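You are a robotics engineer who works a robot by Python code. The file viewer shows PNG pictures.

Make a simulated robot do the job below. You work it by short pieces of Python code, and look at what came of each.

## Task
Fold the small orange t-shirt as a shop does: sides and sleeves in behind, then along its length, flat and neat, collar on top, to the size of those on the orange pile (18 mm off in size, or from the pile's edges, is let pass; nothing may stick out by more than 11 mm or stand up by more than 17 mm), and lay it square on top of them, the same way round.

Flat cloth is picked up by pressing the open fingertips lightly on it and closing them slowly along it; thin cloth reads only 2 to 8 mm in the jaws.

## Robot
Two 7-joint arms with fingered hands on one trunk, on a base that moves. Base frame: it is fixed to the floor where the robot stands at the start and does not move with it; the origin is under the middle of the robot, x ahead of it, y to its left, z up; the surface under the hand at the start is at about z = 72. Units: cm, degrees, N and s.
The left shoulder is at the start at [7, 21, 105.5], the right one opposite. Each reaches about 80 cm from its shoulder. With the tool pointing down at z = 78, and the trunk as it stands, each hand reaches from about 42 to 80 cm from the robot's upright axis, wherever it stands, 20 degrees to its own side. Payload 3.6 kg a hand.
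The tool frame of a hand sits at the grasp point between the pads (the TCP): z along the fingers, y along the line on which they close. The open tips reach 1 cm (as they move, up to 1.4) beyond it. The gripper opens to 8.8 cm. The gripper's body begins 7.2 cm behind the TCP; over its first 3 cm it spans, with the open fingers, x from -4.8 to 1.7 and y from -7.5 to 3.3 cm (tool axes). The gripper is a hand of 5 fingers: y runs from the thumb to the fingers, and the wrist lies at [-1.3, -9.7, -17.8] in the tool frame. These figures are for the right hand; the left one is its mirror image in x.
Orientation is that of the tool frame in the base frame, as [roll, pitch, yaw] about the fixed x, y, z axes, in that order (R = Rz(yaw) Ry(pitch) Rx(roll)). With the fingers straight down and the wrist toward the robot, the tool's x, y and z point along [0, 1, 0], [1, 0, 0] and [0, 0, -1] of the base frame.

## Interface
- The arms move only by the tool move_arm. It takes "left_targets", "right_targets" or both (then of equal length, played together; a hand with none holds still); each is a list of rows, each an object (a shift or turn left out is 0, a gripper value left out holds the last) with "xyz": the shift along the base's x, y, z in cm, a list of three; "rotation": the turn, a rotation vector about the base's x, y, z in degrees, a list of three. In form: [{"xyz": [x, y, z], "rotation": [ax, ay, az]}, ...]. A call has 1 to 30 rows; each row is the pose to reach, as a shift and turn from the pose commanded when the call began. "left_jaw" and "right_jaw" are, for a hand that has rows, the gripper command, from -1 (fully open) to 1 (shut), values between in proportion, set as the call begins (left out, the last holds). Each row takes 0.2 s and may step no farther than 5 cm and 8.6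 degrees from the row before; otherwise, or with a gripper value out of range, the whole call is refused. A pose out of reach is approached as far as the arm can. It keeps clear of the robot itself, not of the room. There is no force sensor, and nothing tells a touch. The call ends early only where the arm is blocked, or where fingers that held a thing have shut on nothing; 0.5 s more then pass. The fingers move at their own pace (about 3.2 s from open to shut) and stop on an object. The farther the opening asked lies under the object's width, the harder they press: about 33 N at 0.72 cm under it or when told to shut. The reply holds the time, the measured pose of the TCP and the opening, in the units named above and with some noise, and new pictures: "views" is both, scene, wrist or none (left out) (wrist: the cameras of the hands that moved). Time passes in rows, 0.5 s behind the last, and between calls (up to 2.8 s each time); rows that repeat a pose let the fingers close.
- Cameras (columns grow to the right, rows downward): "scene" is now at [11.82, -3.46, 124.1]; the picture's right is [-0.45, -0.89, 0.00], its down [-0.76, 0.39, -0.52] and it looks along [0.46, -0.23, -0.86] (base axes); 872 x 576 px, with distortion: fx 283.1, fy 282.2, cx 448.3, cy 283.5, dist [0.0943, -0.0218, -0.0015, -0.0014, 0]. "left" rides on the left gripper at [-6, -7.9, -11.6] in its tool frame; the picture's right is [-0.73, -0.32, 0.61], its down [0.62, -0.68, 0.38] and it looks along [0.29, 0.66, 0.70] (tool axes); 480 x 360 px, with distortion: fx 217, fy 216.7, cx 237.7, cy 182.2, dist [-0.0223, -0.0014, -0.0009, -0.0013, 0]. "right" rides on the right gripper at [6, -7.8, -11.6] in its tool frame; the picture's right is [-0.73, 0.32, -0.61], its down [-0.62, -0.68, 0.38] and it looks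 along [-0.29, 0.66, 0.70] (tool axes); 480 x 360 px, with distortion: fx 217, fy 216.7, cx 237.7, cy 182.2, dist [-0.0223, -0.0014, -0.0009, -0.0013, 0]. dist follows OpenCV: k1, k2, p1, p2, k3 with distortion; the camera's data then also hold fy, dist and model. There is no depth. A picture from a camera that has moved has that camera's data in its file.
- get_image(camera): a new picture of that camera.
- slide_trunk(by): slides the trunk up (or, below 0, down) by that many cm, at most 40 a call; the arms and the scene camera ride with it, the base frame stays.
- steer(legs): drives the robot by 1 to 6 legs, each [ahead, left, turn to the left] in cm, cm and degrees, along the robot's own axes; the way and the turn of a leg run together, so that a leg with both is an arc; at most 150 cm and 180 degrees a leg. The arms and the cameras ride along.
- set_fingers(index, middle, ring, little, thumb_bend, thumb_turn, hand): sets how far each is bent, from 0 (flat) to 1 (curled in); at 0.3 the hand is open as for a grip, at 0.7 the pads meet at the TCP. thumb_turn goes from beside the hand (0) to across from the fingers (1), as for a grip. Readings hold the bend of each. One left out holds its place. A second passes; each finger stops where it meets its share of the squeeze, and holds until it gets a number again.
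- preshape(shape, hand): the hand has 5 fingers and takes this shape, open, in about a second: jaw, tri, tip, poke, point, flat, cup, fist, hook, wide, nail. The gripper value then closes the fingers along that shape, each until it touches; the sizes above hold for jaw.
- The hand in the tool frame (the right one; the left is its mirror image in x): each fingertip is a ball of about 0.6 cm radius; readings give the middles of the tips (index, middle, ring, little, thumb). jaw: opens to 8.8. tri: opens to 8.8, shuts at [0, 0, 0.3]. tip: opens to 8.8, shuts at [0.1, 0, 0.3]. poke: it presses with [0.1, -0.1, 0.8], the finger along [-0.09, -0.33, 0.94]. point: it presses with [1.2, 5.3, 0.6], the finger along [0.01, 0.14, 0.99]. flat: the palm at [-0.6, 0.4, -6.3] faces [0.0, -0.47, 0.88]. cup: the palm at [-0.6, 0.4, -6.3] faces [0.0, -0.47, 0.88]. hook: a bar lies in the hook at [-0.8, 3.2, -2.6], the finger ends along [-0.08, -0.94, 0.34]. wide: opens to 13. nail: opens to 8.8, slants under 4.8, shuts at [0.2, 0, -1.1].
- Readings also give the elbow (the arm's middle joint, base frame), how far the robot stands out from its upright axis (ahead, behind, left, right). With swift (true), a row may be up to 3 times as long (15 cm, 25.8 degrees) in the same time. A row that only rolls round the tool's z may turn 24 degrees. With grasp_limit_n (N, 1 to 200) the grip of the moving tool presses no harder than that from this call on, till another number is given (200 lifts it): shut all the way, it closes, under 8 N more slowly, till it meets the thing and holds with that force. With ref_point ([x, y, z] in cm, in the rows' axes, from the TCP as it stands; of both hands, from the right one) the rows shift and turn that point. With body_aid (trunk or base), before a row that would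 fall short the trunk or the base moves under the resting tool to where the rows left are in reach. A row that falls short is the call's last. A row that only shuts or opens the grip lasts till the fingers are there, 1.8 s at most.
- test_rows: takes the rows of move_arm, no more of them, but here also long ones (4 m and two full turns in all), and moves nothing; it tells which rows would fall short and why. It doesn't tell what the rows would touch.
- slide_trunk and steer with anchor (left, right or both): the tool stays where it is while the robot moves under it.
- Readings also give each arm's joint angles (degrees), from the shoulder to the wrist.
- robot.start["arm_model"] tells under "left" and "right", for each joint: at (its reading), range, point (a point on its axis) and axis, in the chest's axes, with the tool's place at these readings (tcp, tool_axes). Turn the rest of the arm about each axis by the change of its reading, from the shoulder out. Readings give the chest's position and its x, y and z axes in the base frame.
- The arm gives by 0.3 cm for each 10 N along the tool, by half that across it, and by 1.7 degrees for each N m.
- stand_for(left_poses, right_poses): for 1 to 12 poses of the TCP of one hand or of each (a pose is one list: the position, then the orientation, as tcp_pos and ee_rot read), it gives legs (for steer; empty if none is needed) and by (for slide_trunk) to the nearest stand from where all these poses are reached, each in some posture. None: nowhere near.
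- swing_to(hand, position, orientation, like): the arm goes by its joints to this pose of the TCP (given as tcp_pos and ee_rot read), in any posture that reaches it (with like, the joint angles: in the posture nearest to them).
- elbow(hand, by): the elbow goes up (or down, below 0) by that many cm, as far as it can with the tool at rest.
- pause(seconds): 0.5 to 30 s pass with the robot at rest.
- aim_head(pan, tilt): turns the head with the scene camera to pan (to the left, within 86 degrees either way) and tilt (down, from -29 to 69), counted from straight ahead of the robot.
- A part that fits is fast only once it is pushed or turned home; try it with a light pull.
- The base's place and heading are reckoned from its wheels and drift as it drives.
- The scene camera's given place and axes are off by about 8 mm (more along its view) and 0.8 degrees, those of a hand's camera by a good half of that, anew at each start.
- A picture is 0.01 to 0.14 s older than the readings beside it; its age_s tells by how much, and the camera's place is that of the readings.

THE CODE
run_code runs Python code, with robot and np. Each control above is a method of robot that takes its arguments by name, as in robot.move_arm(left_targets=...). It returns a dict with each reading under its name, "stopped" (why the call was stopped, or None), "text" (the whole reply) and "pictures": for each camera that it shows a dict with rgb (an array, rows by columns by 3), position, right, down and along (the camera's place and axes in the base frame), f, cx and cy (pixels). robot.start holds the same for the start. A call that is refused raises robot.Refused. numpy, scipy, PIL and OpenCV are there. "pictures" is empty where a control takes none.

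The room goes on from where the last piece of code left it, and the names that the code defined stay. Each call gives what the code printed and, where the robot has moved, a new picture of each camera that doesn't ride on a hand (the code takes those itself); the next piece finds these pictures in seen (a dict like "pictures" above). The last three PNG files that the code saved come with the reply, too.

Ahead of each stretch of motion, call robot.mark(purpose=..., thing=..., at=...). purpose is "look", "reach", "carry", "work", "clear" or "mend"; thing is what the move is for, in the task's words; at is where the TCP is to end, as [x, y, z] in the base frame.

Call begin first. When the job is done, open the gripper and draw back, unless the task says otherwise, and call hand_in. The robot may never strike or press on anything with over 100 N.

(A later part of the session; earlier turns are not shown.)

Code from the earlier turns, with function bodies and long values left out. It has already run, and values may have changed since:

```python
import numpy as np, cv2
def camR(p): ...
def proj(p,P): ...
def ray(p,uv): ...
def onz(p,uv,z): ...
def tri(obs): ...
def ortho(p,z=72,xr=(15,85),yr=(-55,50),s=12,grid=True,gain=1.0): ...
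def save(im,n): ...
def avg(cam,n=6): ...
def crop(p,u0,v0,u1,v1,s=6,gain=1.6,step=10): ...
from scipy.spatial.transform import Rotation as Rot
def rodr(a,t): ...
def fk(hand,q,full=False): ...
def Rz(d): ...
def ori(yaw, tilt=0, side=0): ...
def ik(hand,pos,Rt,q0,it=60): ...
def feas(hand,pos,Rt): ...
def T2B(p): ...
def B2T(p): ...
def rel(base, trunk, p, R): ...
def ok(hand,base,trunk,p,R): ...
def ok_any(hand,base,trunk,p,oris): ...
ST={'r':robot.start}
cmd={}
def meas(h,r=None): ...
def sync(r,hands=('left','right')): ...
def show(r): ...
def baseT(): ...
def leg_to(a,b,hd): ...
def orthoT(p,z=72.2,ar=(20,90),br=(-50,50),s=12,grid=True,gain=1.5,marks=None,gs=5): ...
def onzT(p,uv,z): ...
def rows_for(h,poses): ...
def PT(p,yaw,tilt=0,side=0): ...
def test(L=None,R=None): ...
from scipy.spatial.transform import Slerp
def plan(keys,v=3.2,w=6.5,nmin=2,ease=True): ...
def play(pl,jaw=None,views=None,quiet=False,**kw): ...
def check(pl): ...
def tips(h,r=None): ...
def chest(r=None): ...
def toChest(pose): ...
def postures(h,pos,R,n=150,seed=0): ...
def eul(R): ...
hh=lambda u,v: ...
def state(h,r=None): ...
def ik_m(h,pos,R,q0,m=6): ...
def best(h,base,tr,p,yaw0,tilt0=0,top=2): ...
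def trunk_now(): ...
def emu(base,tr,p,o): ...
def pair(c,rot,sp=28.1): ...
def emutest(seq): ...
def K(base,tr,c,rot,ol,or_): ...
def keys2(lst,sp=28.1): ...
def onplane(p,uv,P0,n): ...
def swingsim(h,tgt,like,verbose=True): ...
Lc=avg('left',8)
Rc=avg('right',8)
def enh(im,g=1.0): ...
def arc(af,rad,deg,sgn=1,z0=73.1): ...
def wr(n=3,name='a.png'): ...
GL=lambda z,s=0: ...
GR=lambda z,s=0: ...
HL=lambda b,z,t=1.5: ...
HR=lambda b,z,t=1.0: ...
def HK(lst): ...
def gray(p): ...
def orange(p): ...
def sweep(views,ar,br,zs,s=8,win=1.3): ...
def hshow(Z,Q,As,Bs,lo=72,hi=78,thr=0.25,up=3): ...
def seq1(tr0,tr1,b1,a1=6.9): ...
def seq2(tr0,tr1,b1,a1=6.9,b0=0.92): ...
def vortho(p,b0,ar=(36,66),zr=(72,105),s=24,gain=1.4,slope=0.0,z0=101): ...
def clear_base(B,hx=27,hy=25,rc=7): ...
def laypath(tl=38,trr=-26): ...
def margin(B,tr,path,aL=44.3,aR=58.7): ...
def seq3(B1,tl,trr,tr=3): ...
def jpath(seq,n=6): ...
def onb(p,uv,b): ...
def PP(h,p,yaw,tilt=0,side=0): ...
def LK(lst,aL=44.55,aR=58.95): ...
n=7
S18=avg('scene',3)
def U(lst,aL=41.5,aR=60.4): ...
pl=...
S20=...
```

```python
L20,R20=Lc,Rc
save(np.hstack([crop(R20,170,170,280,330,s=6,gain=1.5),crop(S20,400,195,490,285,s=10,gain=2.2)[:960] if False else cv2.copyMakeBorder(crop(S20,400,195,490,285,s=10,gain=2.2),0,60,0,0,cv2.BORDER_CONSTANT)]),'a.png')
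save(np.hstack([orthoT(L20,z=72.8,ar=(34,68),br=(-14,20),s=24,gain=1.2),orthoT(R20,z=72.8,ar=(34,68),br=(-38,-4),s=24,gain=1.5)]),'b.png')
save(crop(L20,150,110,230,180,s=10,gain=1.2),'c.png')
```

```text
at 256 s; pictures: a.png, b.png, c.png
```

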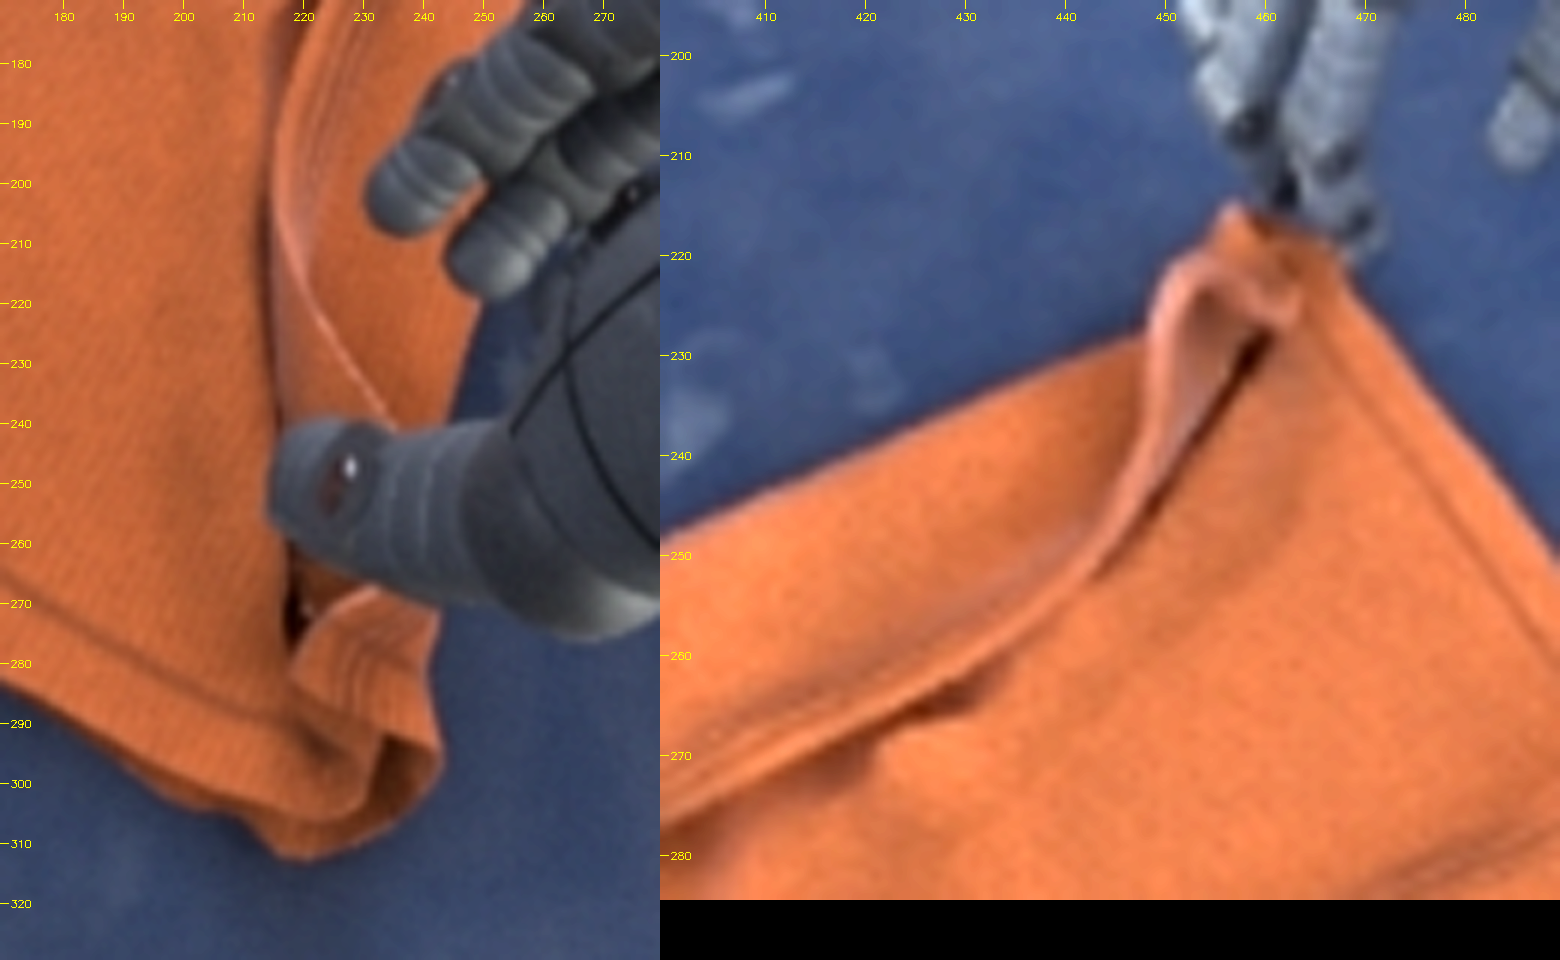

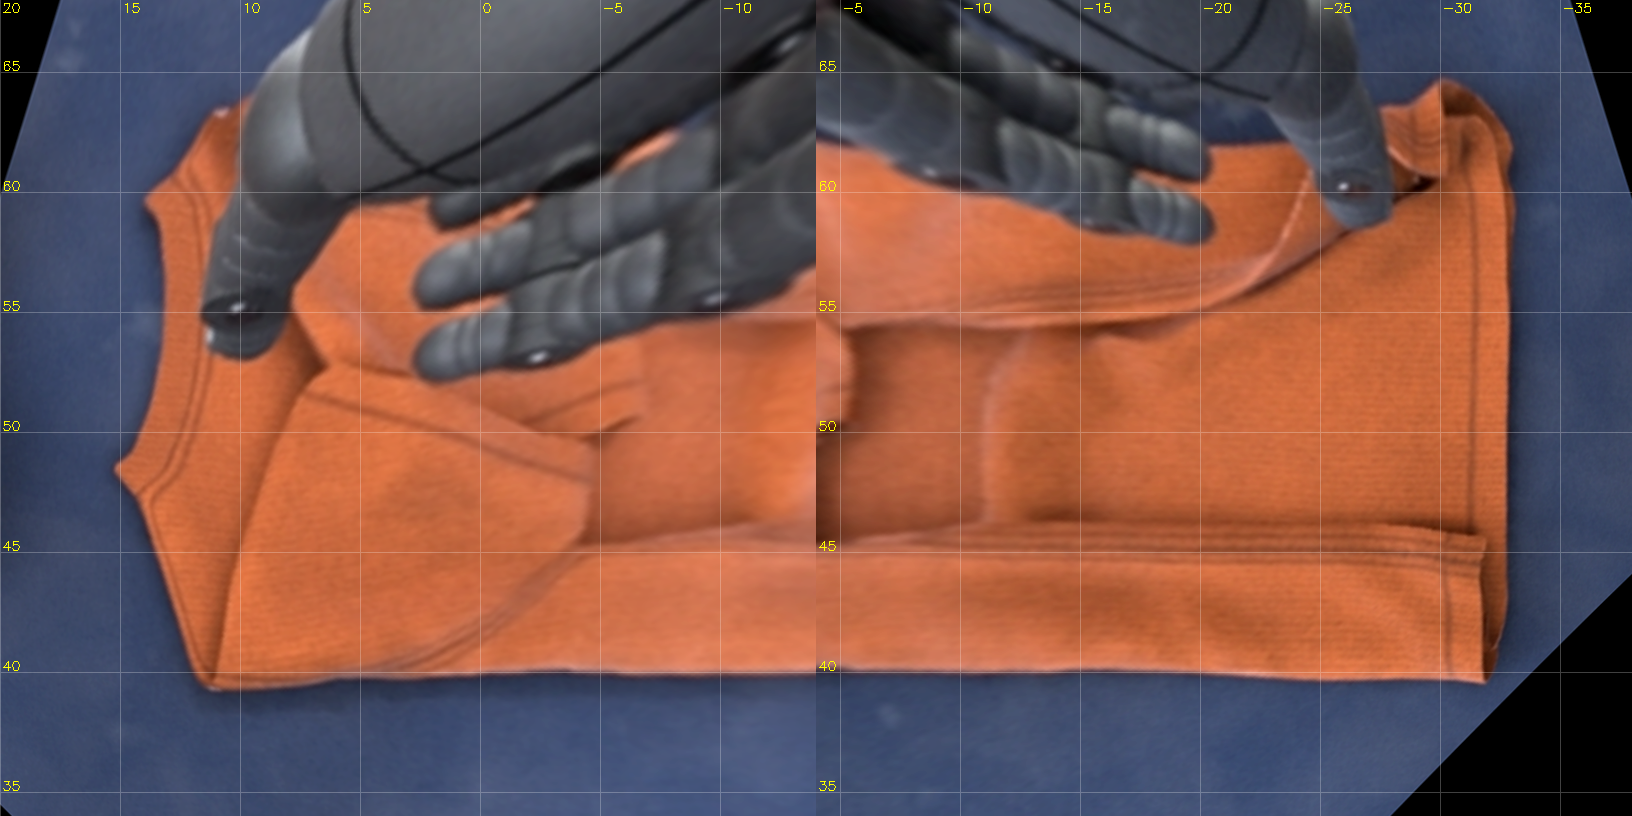

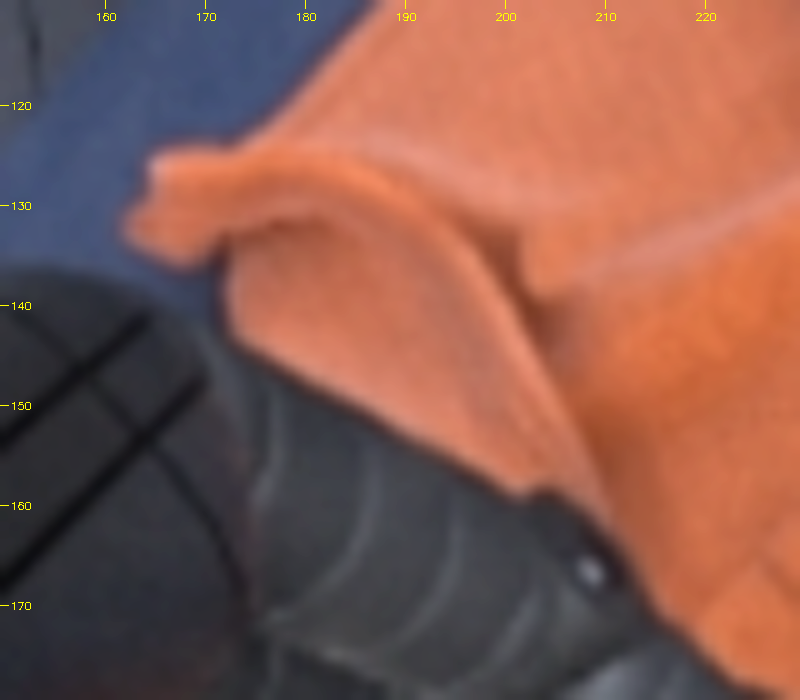

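```python
for nm,o in [('corner',[(S20,(462.5,226)),(R20,(218,281)),(L20,(165,126))]),('corner SR',[(S20,(462.5,226)),(R20,(218,281))]),('corner LR',[(R20,(218,281)),(L20,(165,126))]),('outer',[(S20,(456.5,215.5)),(R20,(242,295))]),('near flap corner',[(S20,(503,274)),(R20,(85,217))]),('sleeve tip',[(S20,(314.5,317)),(L20,(251,227))])]:
    X,e=tri(o); print(nm,B2T(X),e)
for z in (73,74,75,76): print(z,onzT(R20,[(218,281),(232,268),(234,239),(218,213),(216,260)],z).round(1).tolist(),onzT(S20,[(462.5,226),(453,221),(448.5,232),(445,248)],z).round(1).tolist())
def elb(h,tg):
    q=np.array(ST['r'][h+'_joint angles']); prev=toChest(cmd[h]); c,M=chest()
    for P in tg:
        P=toChest(P)
        for u in np.linspace(0,1,7)[1:]:
            q,e=ik(h,prev[0]+(P[0]-prev[0])*u,Slerp([0,1],Rot.from_matrix([prev[1],P[1]]))(u).as_matrix(),q)
        prev=P; print('  ',q.round(0),round(e,2),'elbow',B2T(c+M@fk(h,q,True)[2][3]).round(1))
for yaw in (90,60,45,20,0):
    print(yaw); elb('right',[PT([60,-29,75],yaw),PT([52.5,-31,74],yaw),PT([44.5,-30,73.1],yaw),PT([49.5,-30.5,74.5],yaw)])
```

```text
corner [ 60.54 -30.43  74.89] [0.59, 0.92, 1.47]
corner SR [ 60.17 -30.48  74.12] [0.2, 0.2]
corner LR [ 60.73 -30.56  75.14] [1.19, 1.19]
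outer [ 63.47 -30.51  74.59] [0.25, 0.25]
near flap corner [ 45.08 -32.17  72.7 ] [0.66, 0.66]
sleeve tip [51.91  7.51 74.23] [0.04, 0.04]
73 [[60.6, -30.2, 73.0], [61.7, -28.0, 73.0], [60.5, -24.6, 73.0], [56.9, -22.9, 73.0], [59.3, -28.3, 73.0]] [[61.3, -31.0, 73.0], [63.9, -29.6, 73.0], [61.1, -27.0, 73.0], [57.0, -23.9, 73.0]]
74 [[60.0, -30.5, 74.0], [61.1, -28.4, 74.0], [60.0, -25.2, 74.0], [56.5, -23.6, 74.0], [58.8, -28.7, 74.0]] [[60.5, -30.5, 74.0], [63.0, -29.2, 74.0], [60.3, -26.6, 74.0], [56.3, -23.6, 74.0]]
75 [[59.5, -30.9, 75.0], [60.5, -28.9, 75.0], [59.4, -25.8, 75.0], [56.1, -24.2, 75.0], [58.3, -29.1, 75.0]] [[59.7, -30.1, 75.0], [62.2, -28.7, 75.0], [59.5, -26.2, 75.0], [55.6, -23.3, 75.0]]
76 [[58.9, -31.2, 76.0], [59.9, -29.3, 76.0], [58.9, -26.3, 76.0], [55.7, -24.9, 76.0], [57.8, -29.5, 76.0]] [[58.9, -29.6, 76.0], [61.4, -28.3, 76.0], [58.8, -25.8, 76.0], [54.9, -22.9, 76.0]]
90
   [ 67.  51. -82.  70. 118. -67. -83.] 0.0 elbow [ 33.8 -45.2 100.5]
   [ 62.  65. -83.  89. 117. -60. -81.] 0.03 elbow [ 27.7 -49.8 101.6]
   [ 58.  77. -86. 108. 114. -51. -77.] 0.04 elbow [ 22.5 -52.3 103.3]
   [ 61.  70. -84.  98. 116. -57. -78.] 0.02 elbow [ 25.5 -51.  102.5]
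60
   [ 67.  60. -86.  86. 107. -44. -48.] 0.0 elbow [ 30.3 -48.3 101.7]
   [ 63.  73. -88. 102. 104. -38. -46.] 0.03 elbow [ 24.4 -51.6 103.2]
   [ 59.  83. -92. 118.  94. -30. -38.] 0.0 elbow [ 19.4 -53.2 105. ]
   [ 62.  78. -89. 109. 101. -36. -42.] 0.02 elbow [ 22.3 -52.4 104.1]
45
   [ 69.  63. -90.  93.  92. -36. -21.] 0.01 elbow [ 29.3 -49.1 102.4]
   [ 65.  75. -92. 108.  86. -31. -16.] 0.03 elbow [ 23.5 -52.  103.9]
   [ 60.  85. -96. 123.  68. -25.  -2.] 0.01 elbow [ 18.6 -53.4 105.5]
   [ 64.  80. -93. 115.  80. -30. -10.] 0.03 elbow [ 21.4 -52.8 104.7]
20
   [ 68.  64. -91. 103.  55. -39.  33.] 0.04 elbow [ 28.7 -49.4 102.4]
   [ 63.  76. -92. 116.  45. -36.  41.] 0.04 elbow [ 23.  -52.2 103.7]
   [ 55.  85. -94. 130.  27. -36.  56.] 0.0 elbow [ 18.5 -53.4 105. ]
   [ 61.  80. -92. 123.  40. -37.  46.] 0.03 elbow [ 21.  -52.8 104.4]
0
   [ 65.  62. -88. 107.  39. -53.  63.] 0.02 elbow [ 29.4 -48.8 101.4]
   [ 60.  74. -89. 121.  30. -51.  70.] 0.04 elbow [ 23.9 -51.7 102.7]
   [ 53.  81. -93. 134.  16. -54.  81.] 0.0 elbow [ 19.9 -52.9 103.7]
   [ 58.  77. -90. 127.  27. -53.  74.] 0.02 elbow [ 22.2 -52.3 103.3]
at 256 s; pictures: none, as the robot has not moved
```

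```python
robot.mark(purpose='reach',thing='hem corner of the far side flap',at=T2B([60.0,-30.2,74]).round(1).tolist())
pl=plan({'right':[PT([59.5,-30.2,79],90,2),PT([60.0,-30.2,76.5],90,2),PT([60.0,-30.2,74.1],90,2)],
         'left':[PT([48.3,8,81],-90,0),PT([48.8,6.5,79.5],-90,0),PT([48.9,6.0,78.8],-90,0)]},v=2.0)
if check(pl):
    r=play(pl,jaw={'right':0.35,'left':0.47})
    print(state('right'))
    wr(3,'a.png'); S21=avg('scene',3)
    save(np.hstack([crop(Rc,170,150,300,280,s=7,gain=1.5),crop(S21,410,180,501,271,s=10,gain=2.2)]),'b.png')
```

```text
9 rows: ['every row is in reach']
t 258.1 stopped None base [6.58, -2.88, -6.4] chest [6.76, -3.02, 108.3]
  left T [48.88  5.83 78.83] err [-0.04 -0.17  0.03] rot [-179.8, -0.1, -6.2] open 2.25 q [64.9, 48.7, -80.9, 112.5, 90.3, -54.9, -33.8] elb [38.3, 36.1, 99.2]
  right T [ 59.94 -30.4   74.16] err [-0.08 -0.19  0.06] rot [177.9, 0.0, 173.6] open 2.77 q [65.8, 52.2, -81.6, 67.8, 121.1, -67.7, -87.7] elb [28.1, -49.0, 100.1]
dz 0.06 tipz [73.92 73.92 74.23 73.78] bend [0.57, 0.57, 0.57, 0.57, 0.58, 1.0] rot [177.9, 0.0, 173.6]
at 258 s; pictures: scene, a.png, b.png
```

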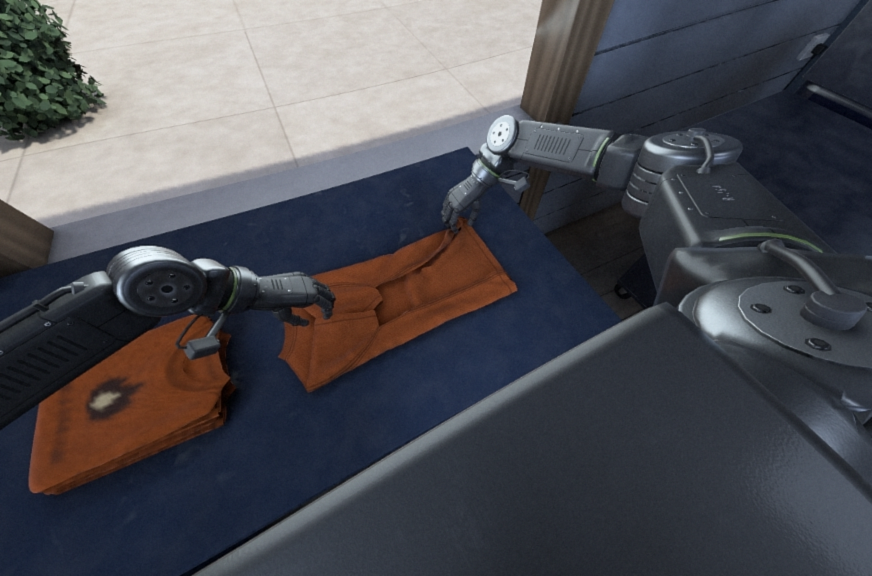

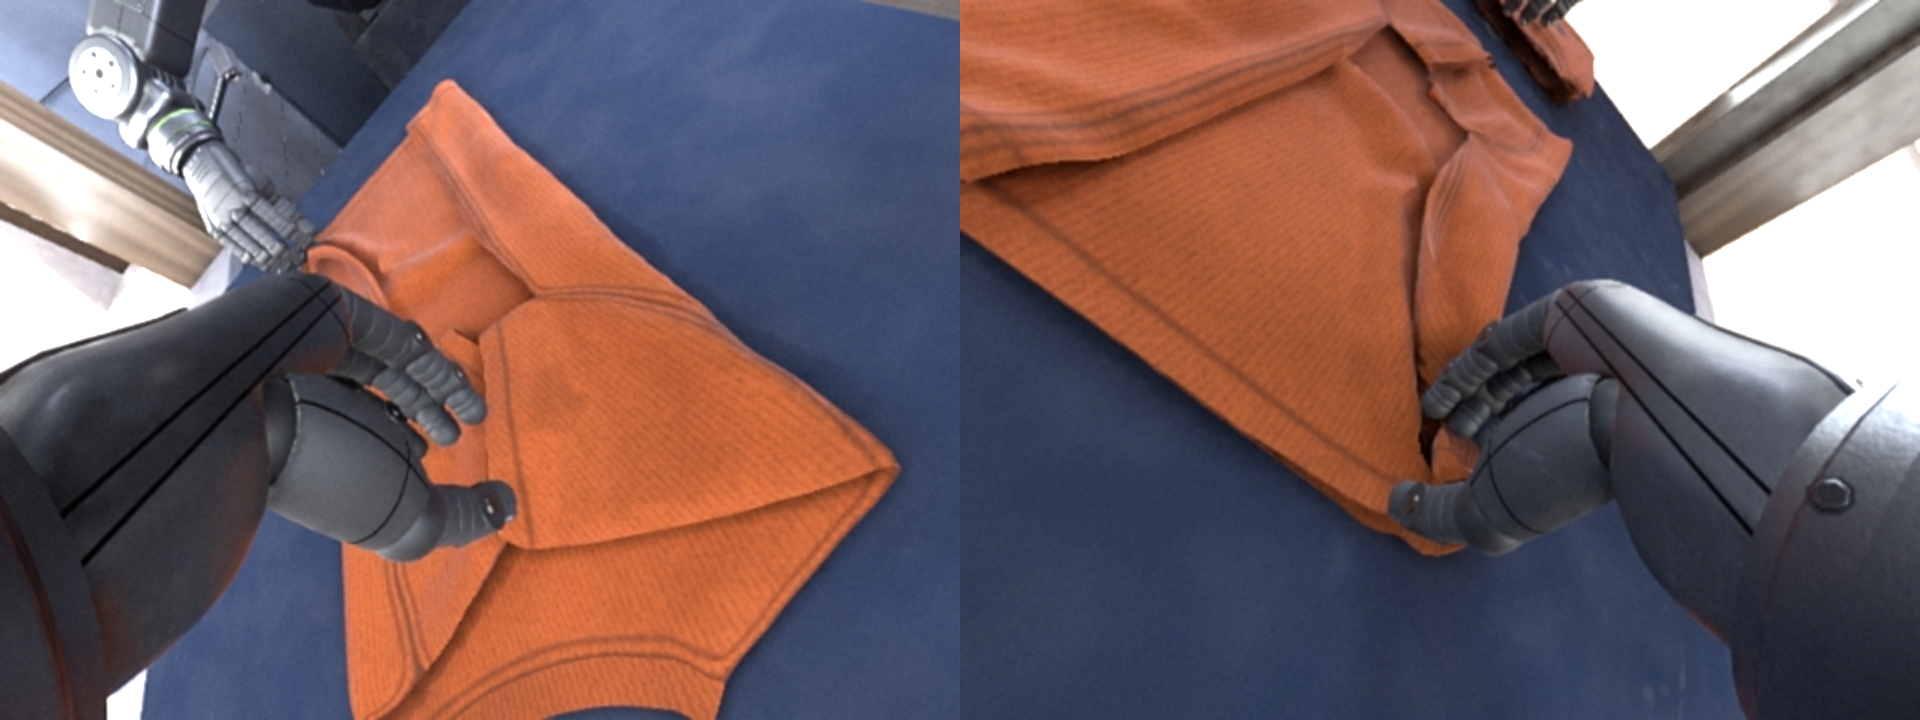

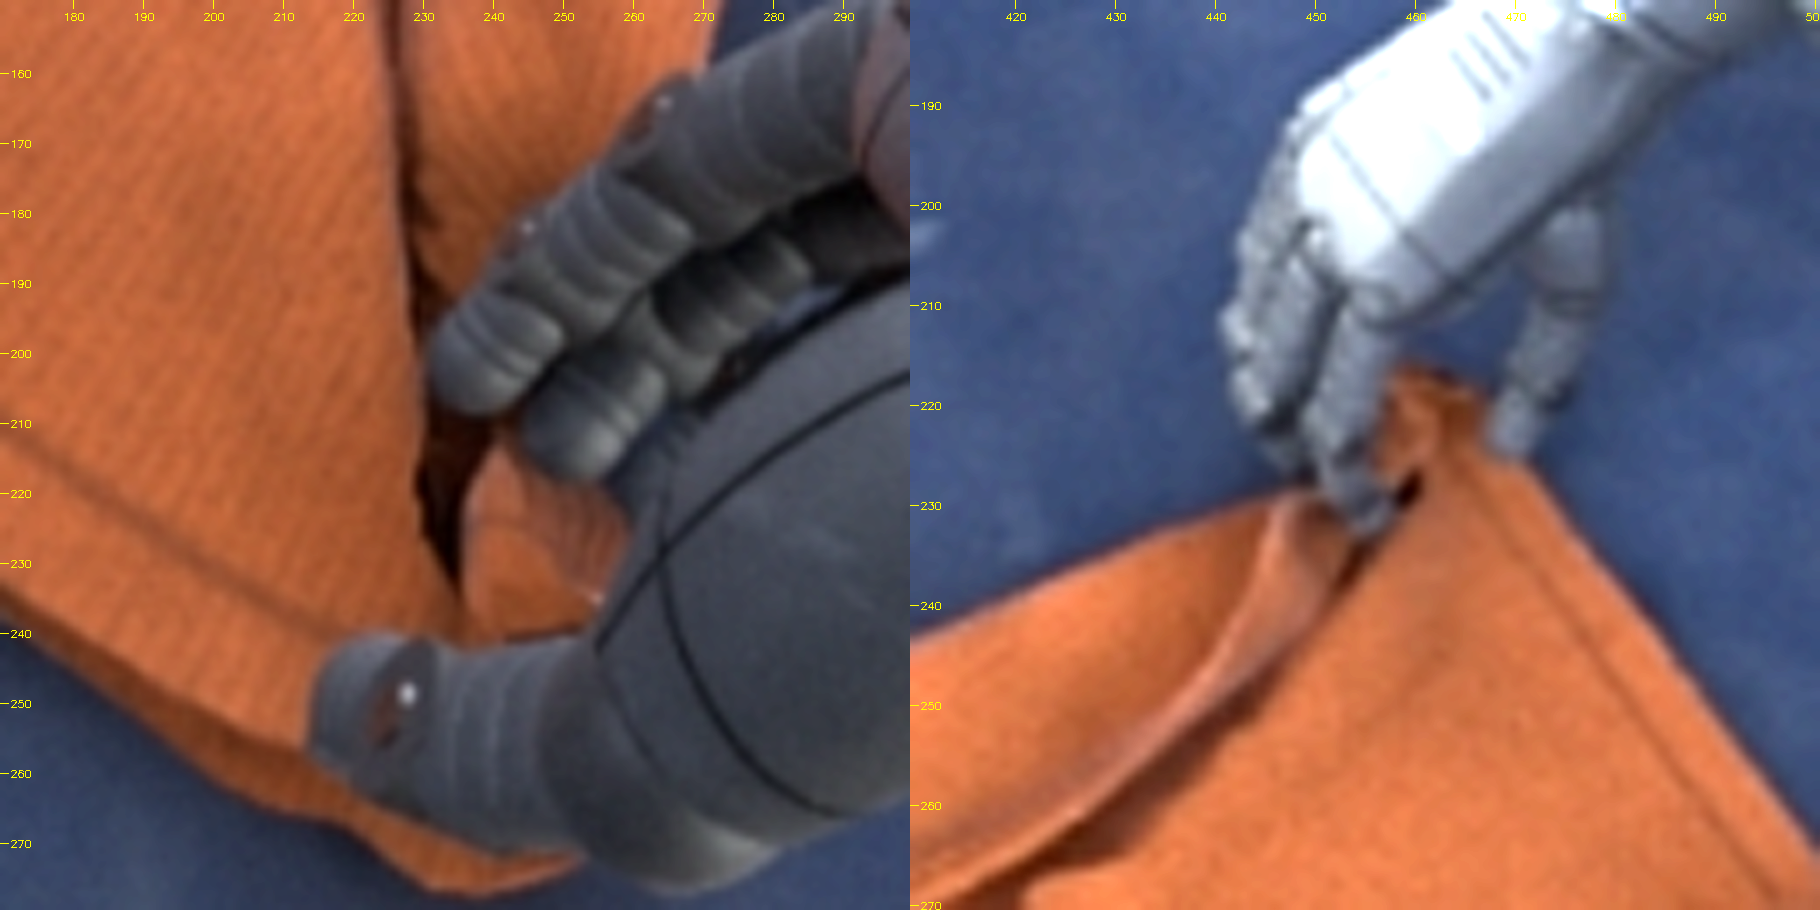

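```python
pl={'right':[PT([60.0+0.8*min(1,(i+1)/2),-30.0,74.05],90,2) for i in range(6)]}
r=play(pl,jaw=1,grasp_limit_n=8)
print(state('right'))
wr(2,'a.png'); A=enh(Rc['rgb'])
robot.mark(purpose='work',thing='far side flap of the t-shirt, folded in',at=T2B([55.5,-31.3,74.8]).round(1).tolist())
pl=plan({'right':[PT([59.3,-30.6,75.3],90,2),PT([55.8,-31.3,75.0],90,2)]},v=1.2)
r=play(pl)
wr(3,'a.png'); S22=avg('scene',3)
save(orthoT(S22,z=73,ar=(32,70),br=(-38,26),s=24,gain=1.8),'b.png')
save(crop(S22,400,190,520,300,s=8,gain=2.2),'c.png')
```

```text
t 259.8 stopped None base [6.58, -2.88, -6.4] chest [6.76, -3.01, 108.3]
  left T [48.86  5.84 78.85] err [-0.05 -0.16  0.05] rot [-179.8, -0.1, -6.2] open 2.25 q [64.9, 48.7, -80.9, 112.5, 90.3, -54.9, -33.8] elb [38.3, 36.1, 99.2]
  right T [ 60.75 -30.18  74.08] err [-0.07 -0.17  0.03] rot [177.9, 0.0, 173.6] open 0.0 q [66.0, 50.3, -81.3, 65.0, 121.0, -68.5, -88.4] elb [28.8, -48.4, 99.9]
dz 0.03 tipz [73.73 73.75 73.96 73.81] bend [0.7, 0.71, 0.72, 0.72, 0.7, 1.0] rot [177.9, 0.0, 173.6]
t 261.9 stopped None base [6.58, -2.88, -6.4] chest [6.74, -3.03, 108.3]
  left T [48.87  5.82 78.85] err [-0.05 -0.18  0.05] rot [-179.8, -0.1, -6.2] open 2.25 q [64.9, 48.7, -80.9, 112.5, 90.3, -54.9, -33.8] elb [38.3, 36.1, 99.2]
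  right T [ 55.69 -31.49  75.04] err [-0.13 -0.18  0.04] rot [177.9, 0.1, 173.6] open 0.0 q [63.3, 61.4, -80.4, 81.0, 120.1, -65.0, -84.4] elb [24.0, -51.7, 101.0]
at 262 s; pictures: scene, a.png, b.png, c.png
```

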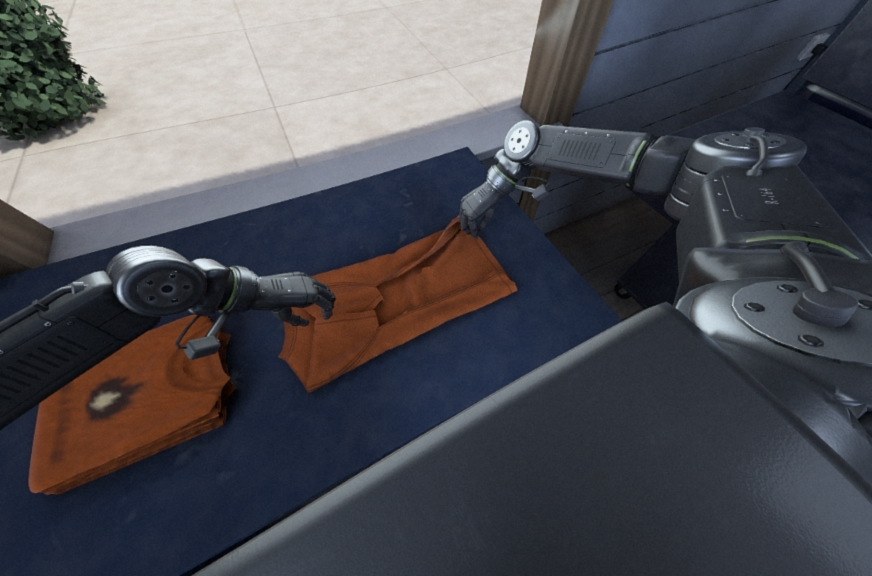

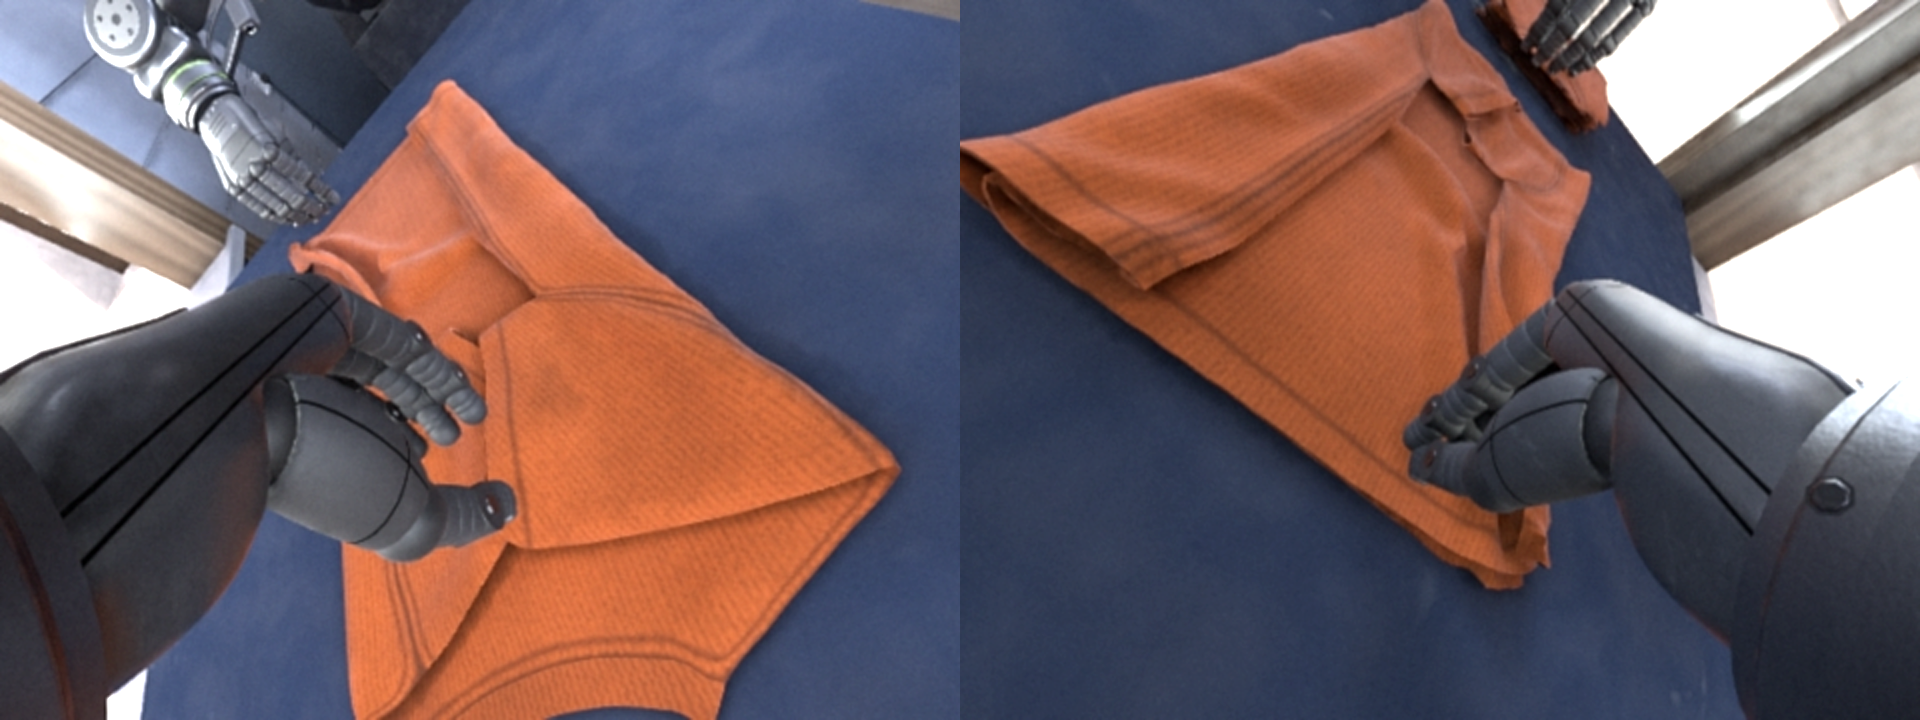

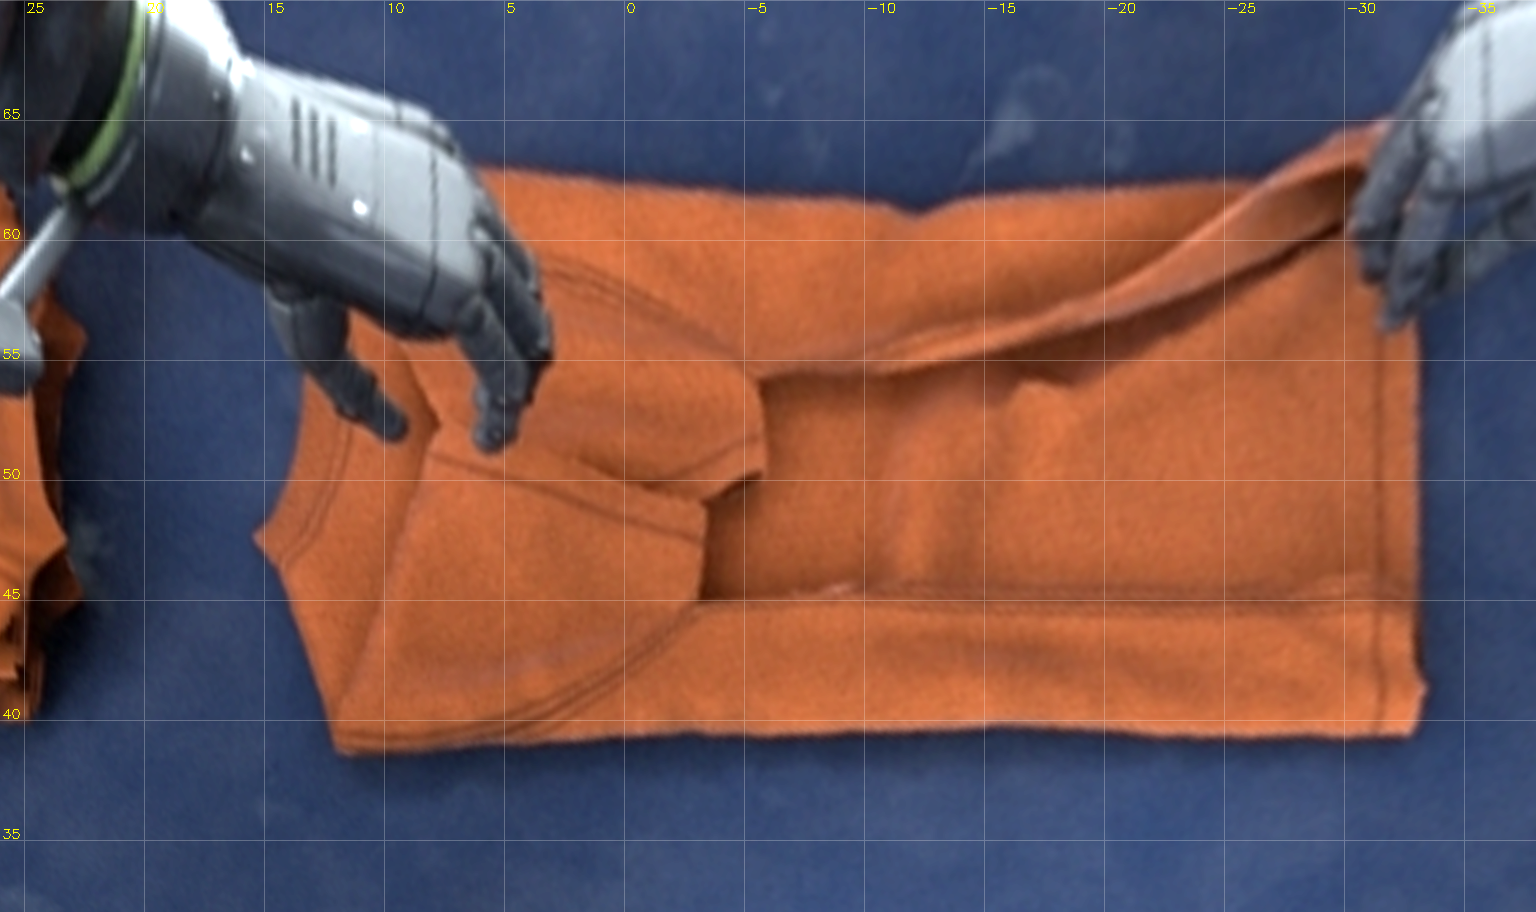

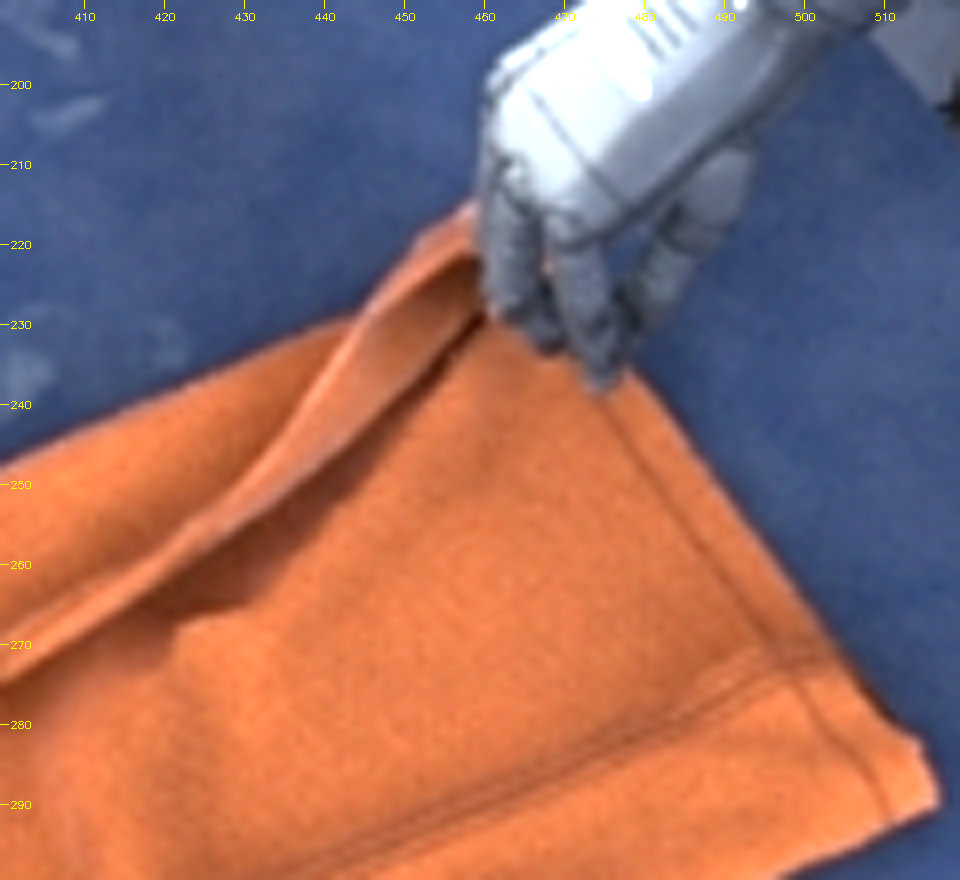

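```python
L22,R22=Lc,Rc
save(np.hstack([crop(R22,215,180,315,310,s=7,gain=1.6),crop(L22,130,100,221,191,s=10,gain=1.2)]),'a.png')
for z in (73,74,75,76,77): print(z,'S top',onzT(S22,[(458,215.5),(450,222),(441,235),(431,250)],z).round(1).tolist(),'\n    L',onzT(L22,[(146,124),(146,131),(160,127),(175,132)],z).round(1).tolist())
print(onzT(S22,[(460,229),(450,239),(440,248)],72.7))
```

```text
73 S top [[64.9, -31.6, 73.0], [63.8, -28.7, 73.0], [61.0, -24.8, 73.0], [57.9, -20.6, 73.0]] 
    L [[65.3, -36.8, 73.0], [65.5, -33.9, 73.0], [60.9, -29.5, 73.0], [57.4, -22.9, 73.0]]
74 S top [[64.0, -31.1, 74.0], [63.0, -28.3, 74.0], [60.2, -24.5, 74.0], [57.1, -20.4, 74.0]] 
    L [[64.0, -33.9, 74.0], [64.2, -31.2, 74.0], [59.9, -27.0, 74.0], [56.5, -20.8, 74.0]]
75 S top [[63.2, -30.6, 75.0], [62.1, -27.9, 75.0], [59.4, -24.1, 75.0], [56.4, -20.1, 75.0]] 
    L [[62.7, -31.0, 75.0], [62.9, -28.5, 75.0], [58.9, -24.6, 75.0], [55.7, -18.7, 75.0]]
76 S top [[62.3, -30.1, 76.0], [61.3, -27.5, 76.0], [58.6, -23.7, 76.0], [55.7, -19.8, 76.0]] 
    L [[61.5, -28.2, 76.0], [61.6, -25.8, 76.0], [57.8, -22.1, 76.0], [54.9, -16.6, 76.0]]
77 S top [[61.4, -29.7, 77.0], [60.5, -27.0, 77.0], [57.8, -23.4, 77.0], [54.9, -19.5, 77.0]] 
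    L [[60.2, -25.3, 77.0], [60.3, -23.1, 77.0], [56.8, -19.6, 77.0], [54.1, -14.5, 77.0]]
[[ 60.83 -30.06  72.7 ]
 [ 59.07 -26.35  72.7 ]
 [ 57.65 -22.93  72.7 ]]
at 262 s; pictures: a.png
```

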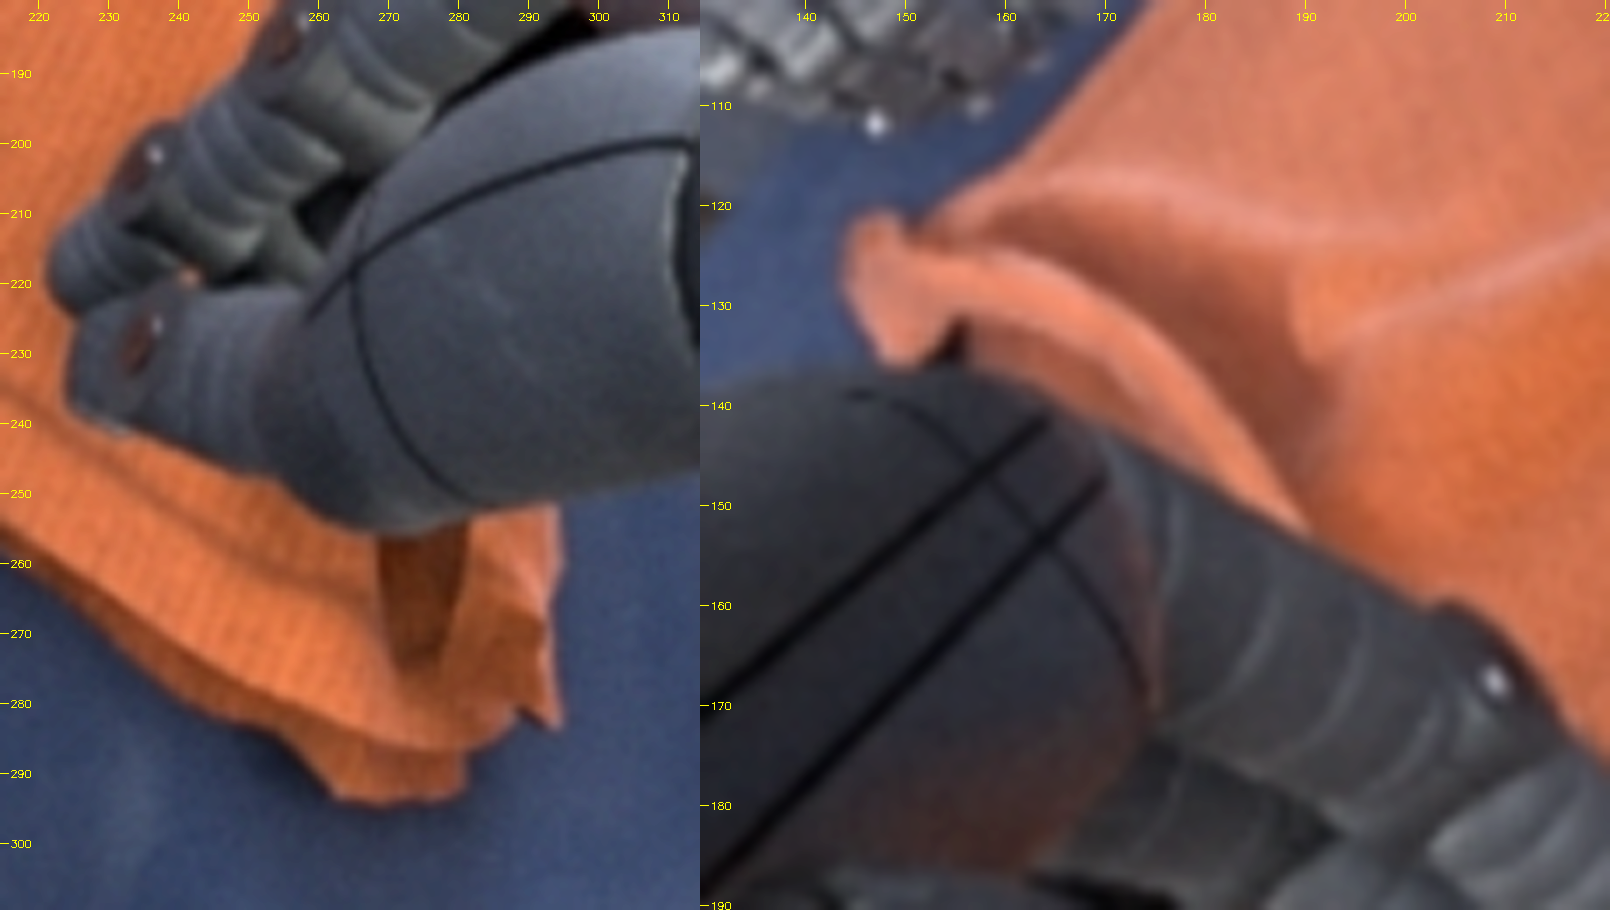

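```python
robot.mark(purpose='mend',thing='hem corner of the far side flap (first pinch came up empty)',at=T2B([62.5,-28.7,74.6]).round(1).tolist())
pl=plan({'right':[PT([55.8,-31,78.5],75,2),PT([60.5,-29.3,79.5],40,0),PT([62.5,-28.7,77.5],20,0),PT([62.5,-28.7,74.6],20,0)]},v=2.5,w=7.5)
if check(pl):
    r=play(pl,jaw=0.2)
    print(state('right')); print(tips('right'))
    wr(3,'a.png'); S23=avg('scene',3)
    save(np.hstack([crop(Rc,170,150,300,280,s=7,gain=1.5),crop(S23,410,180,501,271,s=10,gain=2.2)]),'b.png')
```

```text
13 rows: ['every row is in reach']
t 265.1 stopped None base [6.58, -2.88, -6.4] chest [6.74, -3.01, 108.37]
  left T [48.86  5.84 78.85] err [-0.05 -0.16  0.05] rot [-179.8, -0.1, -6.2] open 2.25 q [64.8, 48.7, -80.9, 112.4, 90.3, -54.9, -33.9] elb [38.3, 36.1, 99.3]
  right T [ 62.41 -28.87  74.63] err [-0.1  -0.15  0.03] rot [180.0, 0.1, 103.7] open 3.59 q [68.6, 60.6, -90.4, 97.3, 58.2, -38.5, 29.9] elb [24.8, -51.5, 101.9]
dz 0.03 tipz [74.24 74.36 74.49 74.43] bend [0.54, 0.55, 0.54, 0.54, 0.53, 1.0] rot [180.0, 0.1, 103.7]
[[ 64.44 -27.69  74.24]
 [ 64.9  -29.06  74.36]
 [ 65.44 -30.25  74.49]
 [ 65.97 -31.38  75.7 ]
 [ 60.22 -29.64  74.43]]
at 265 s; pictures: scene, a.png, b.png
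```

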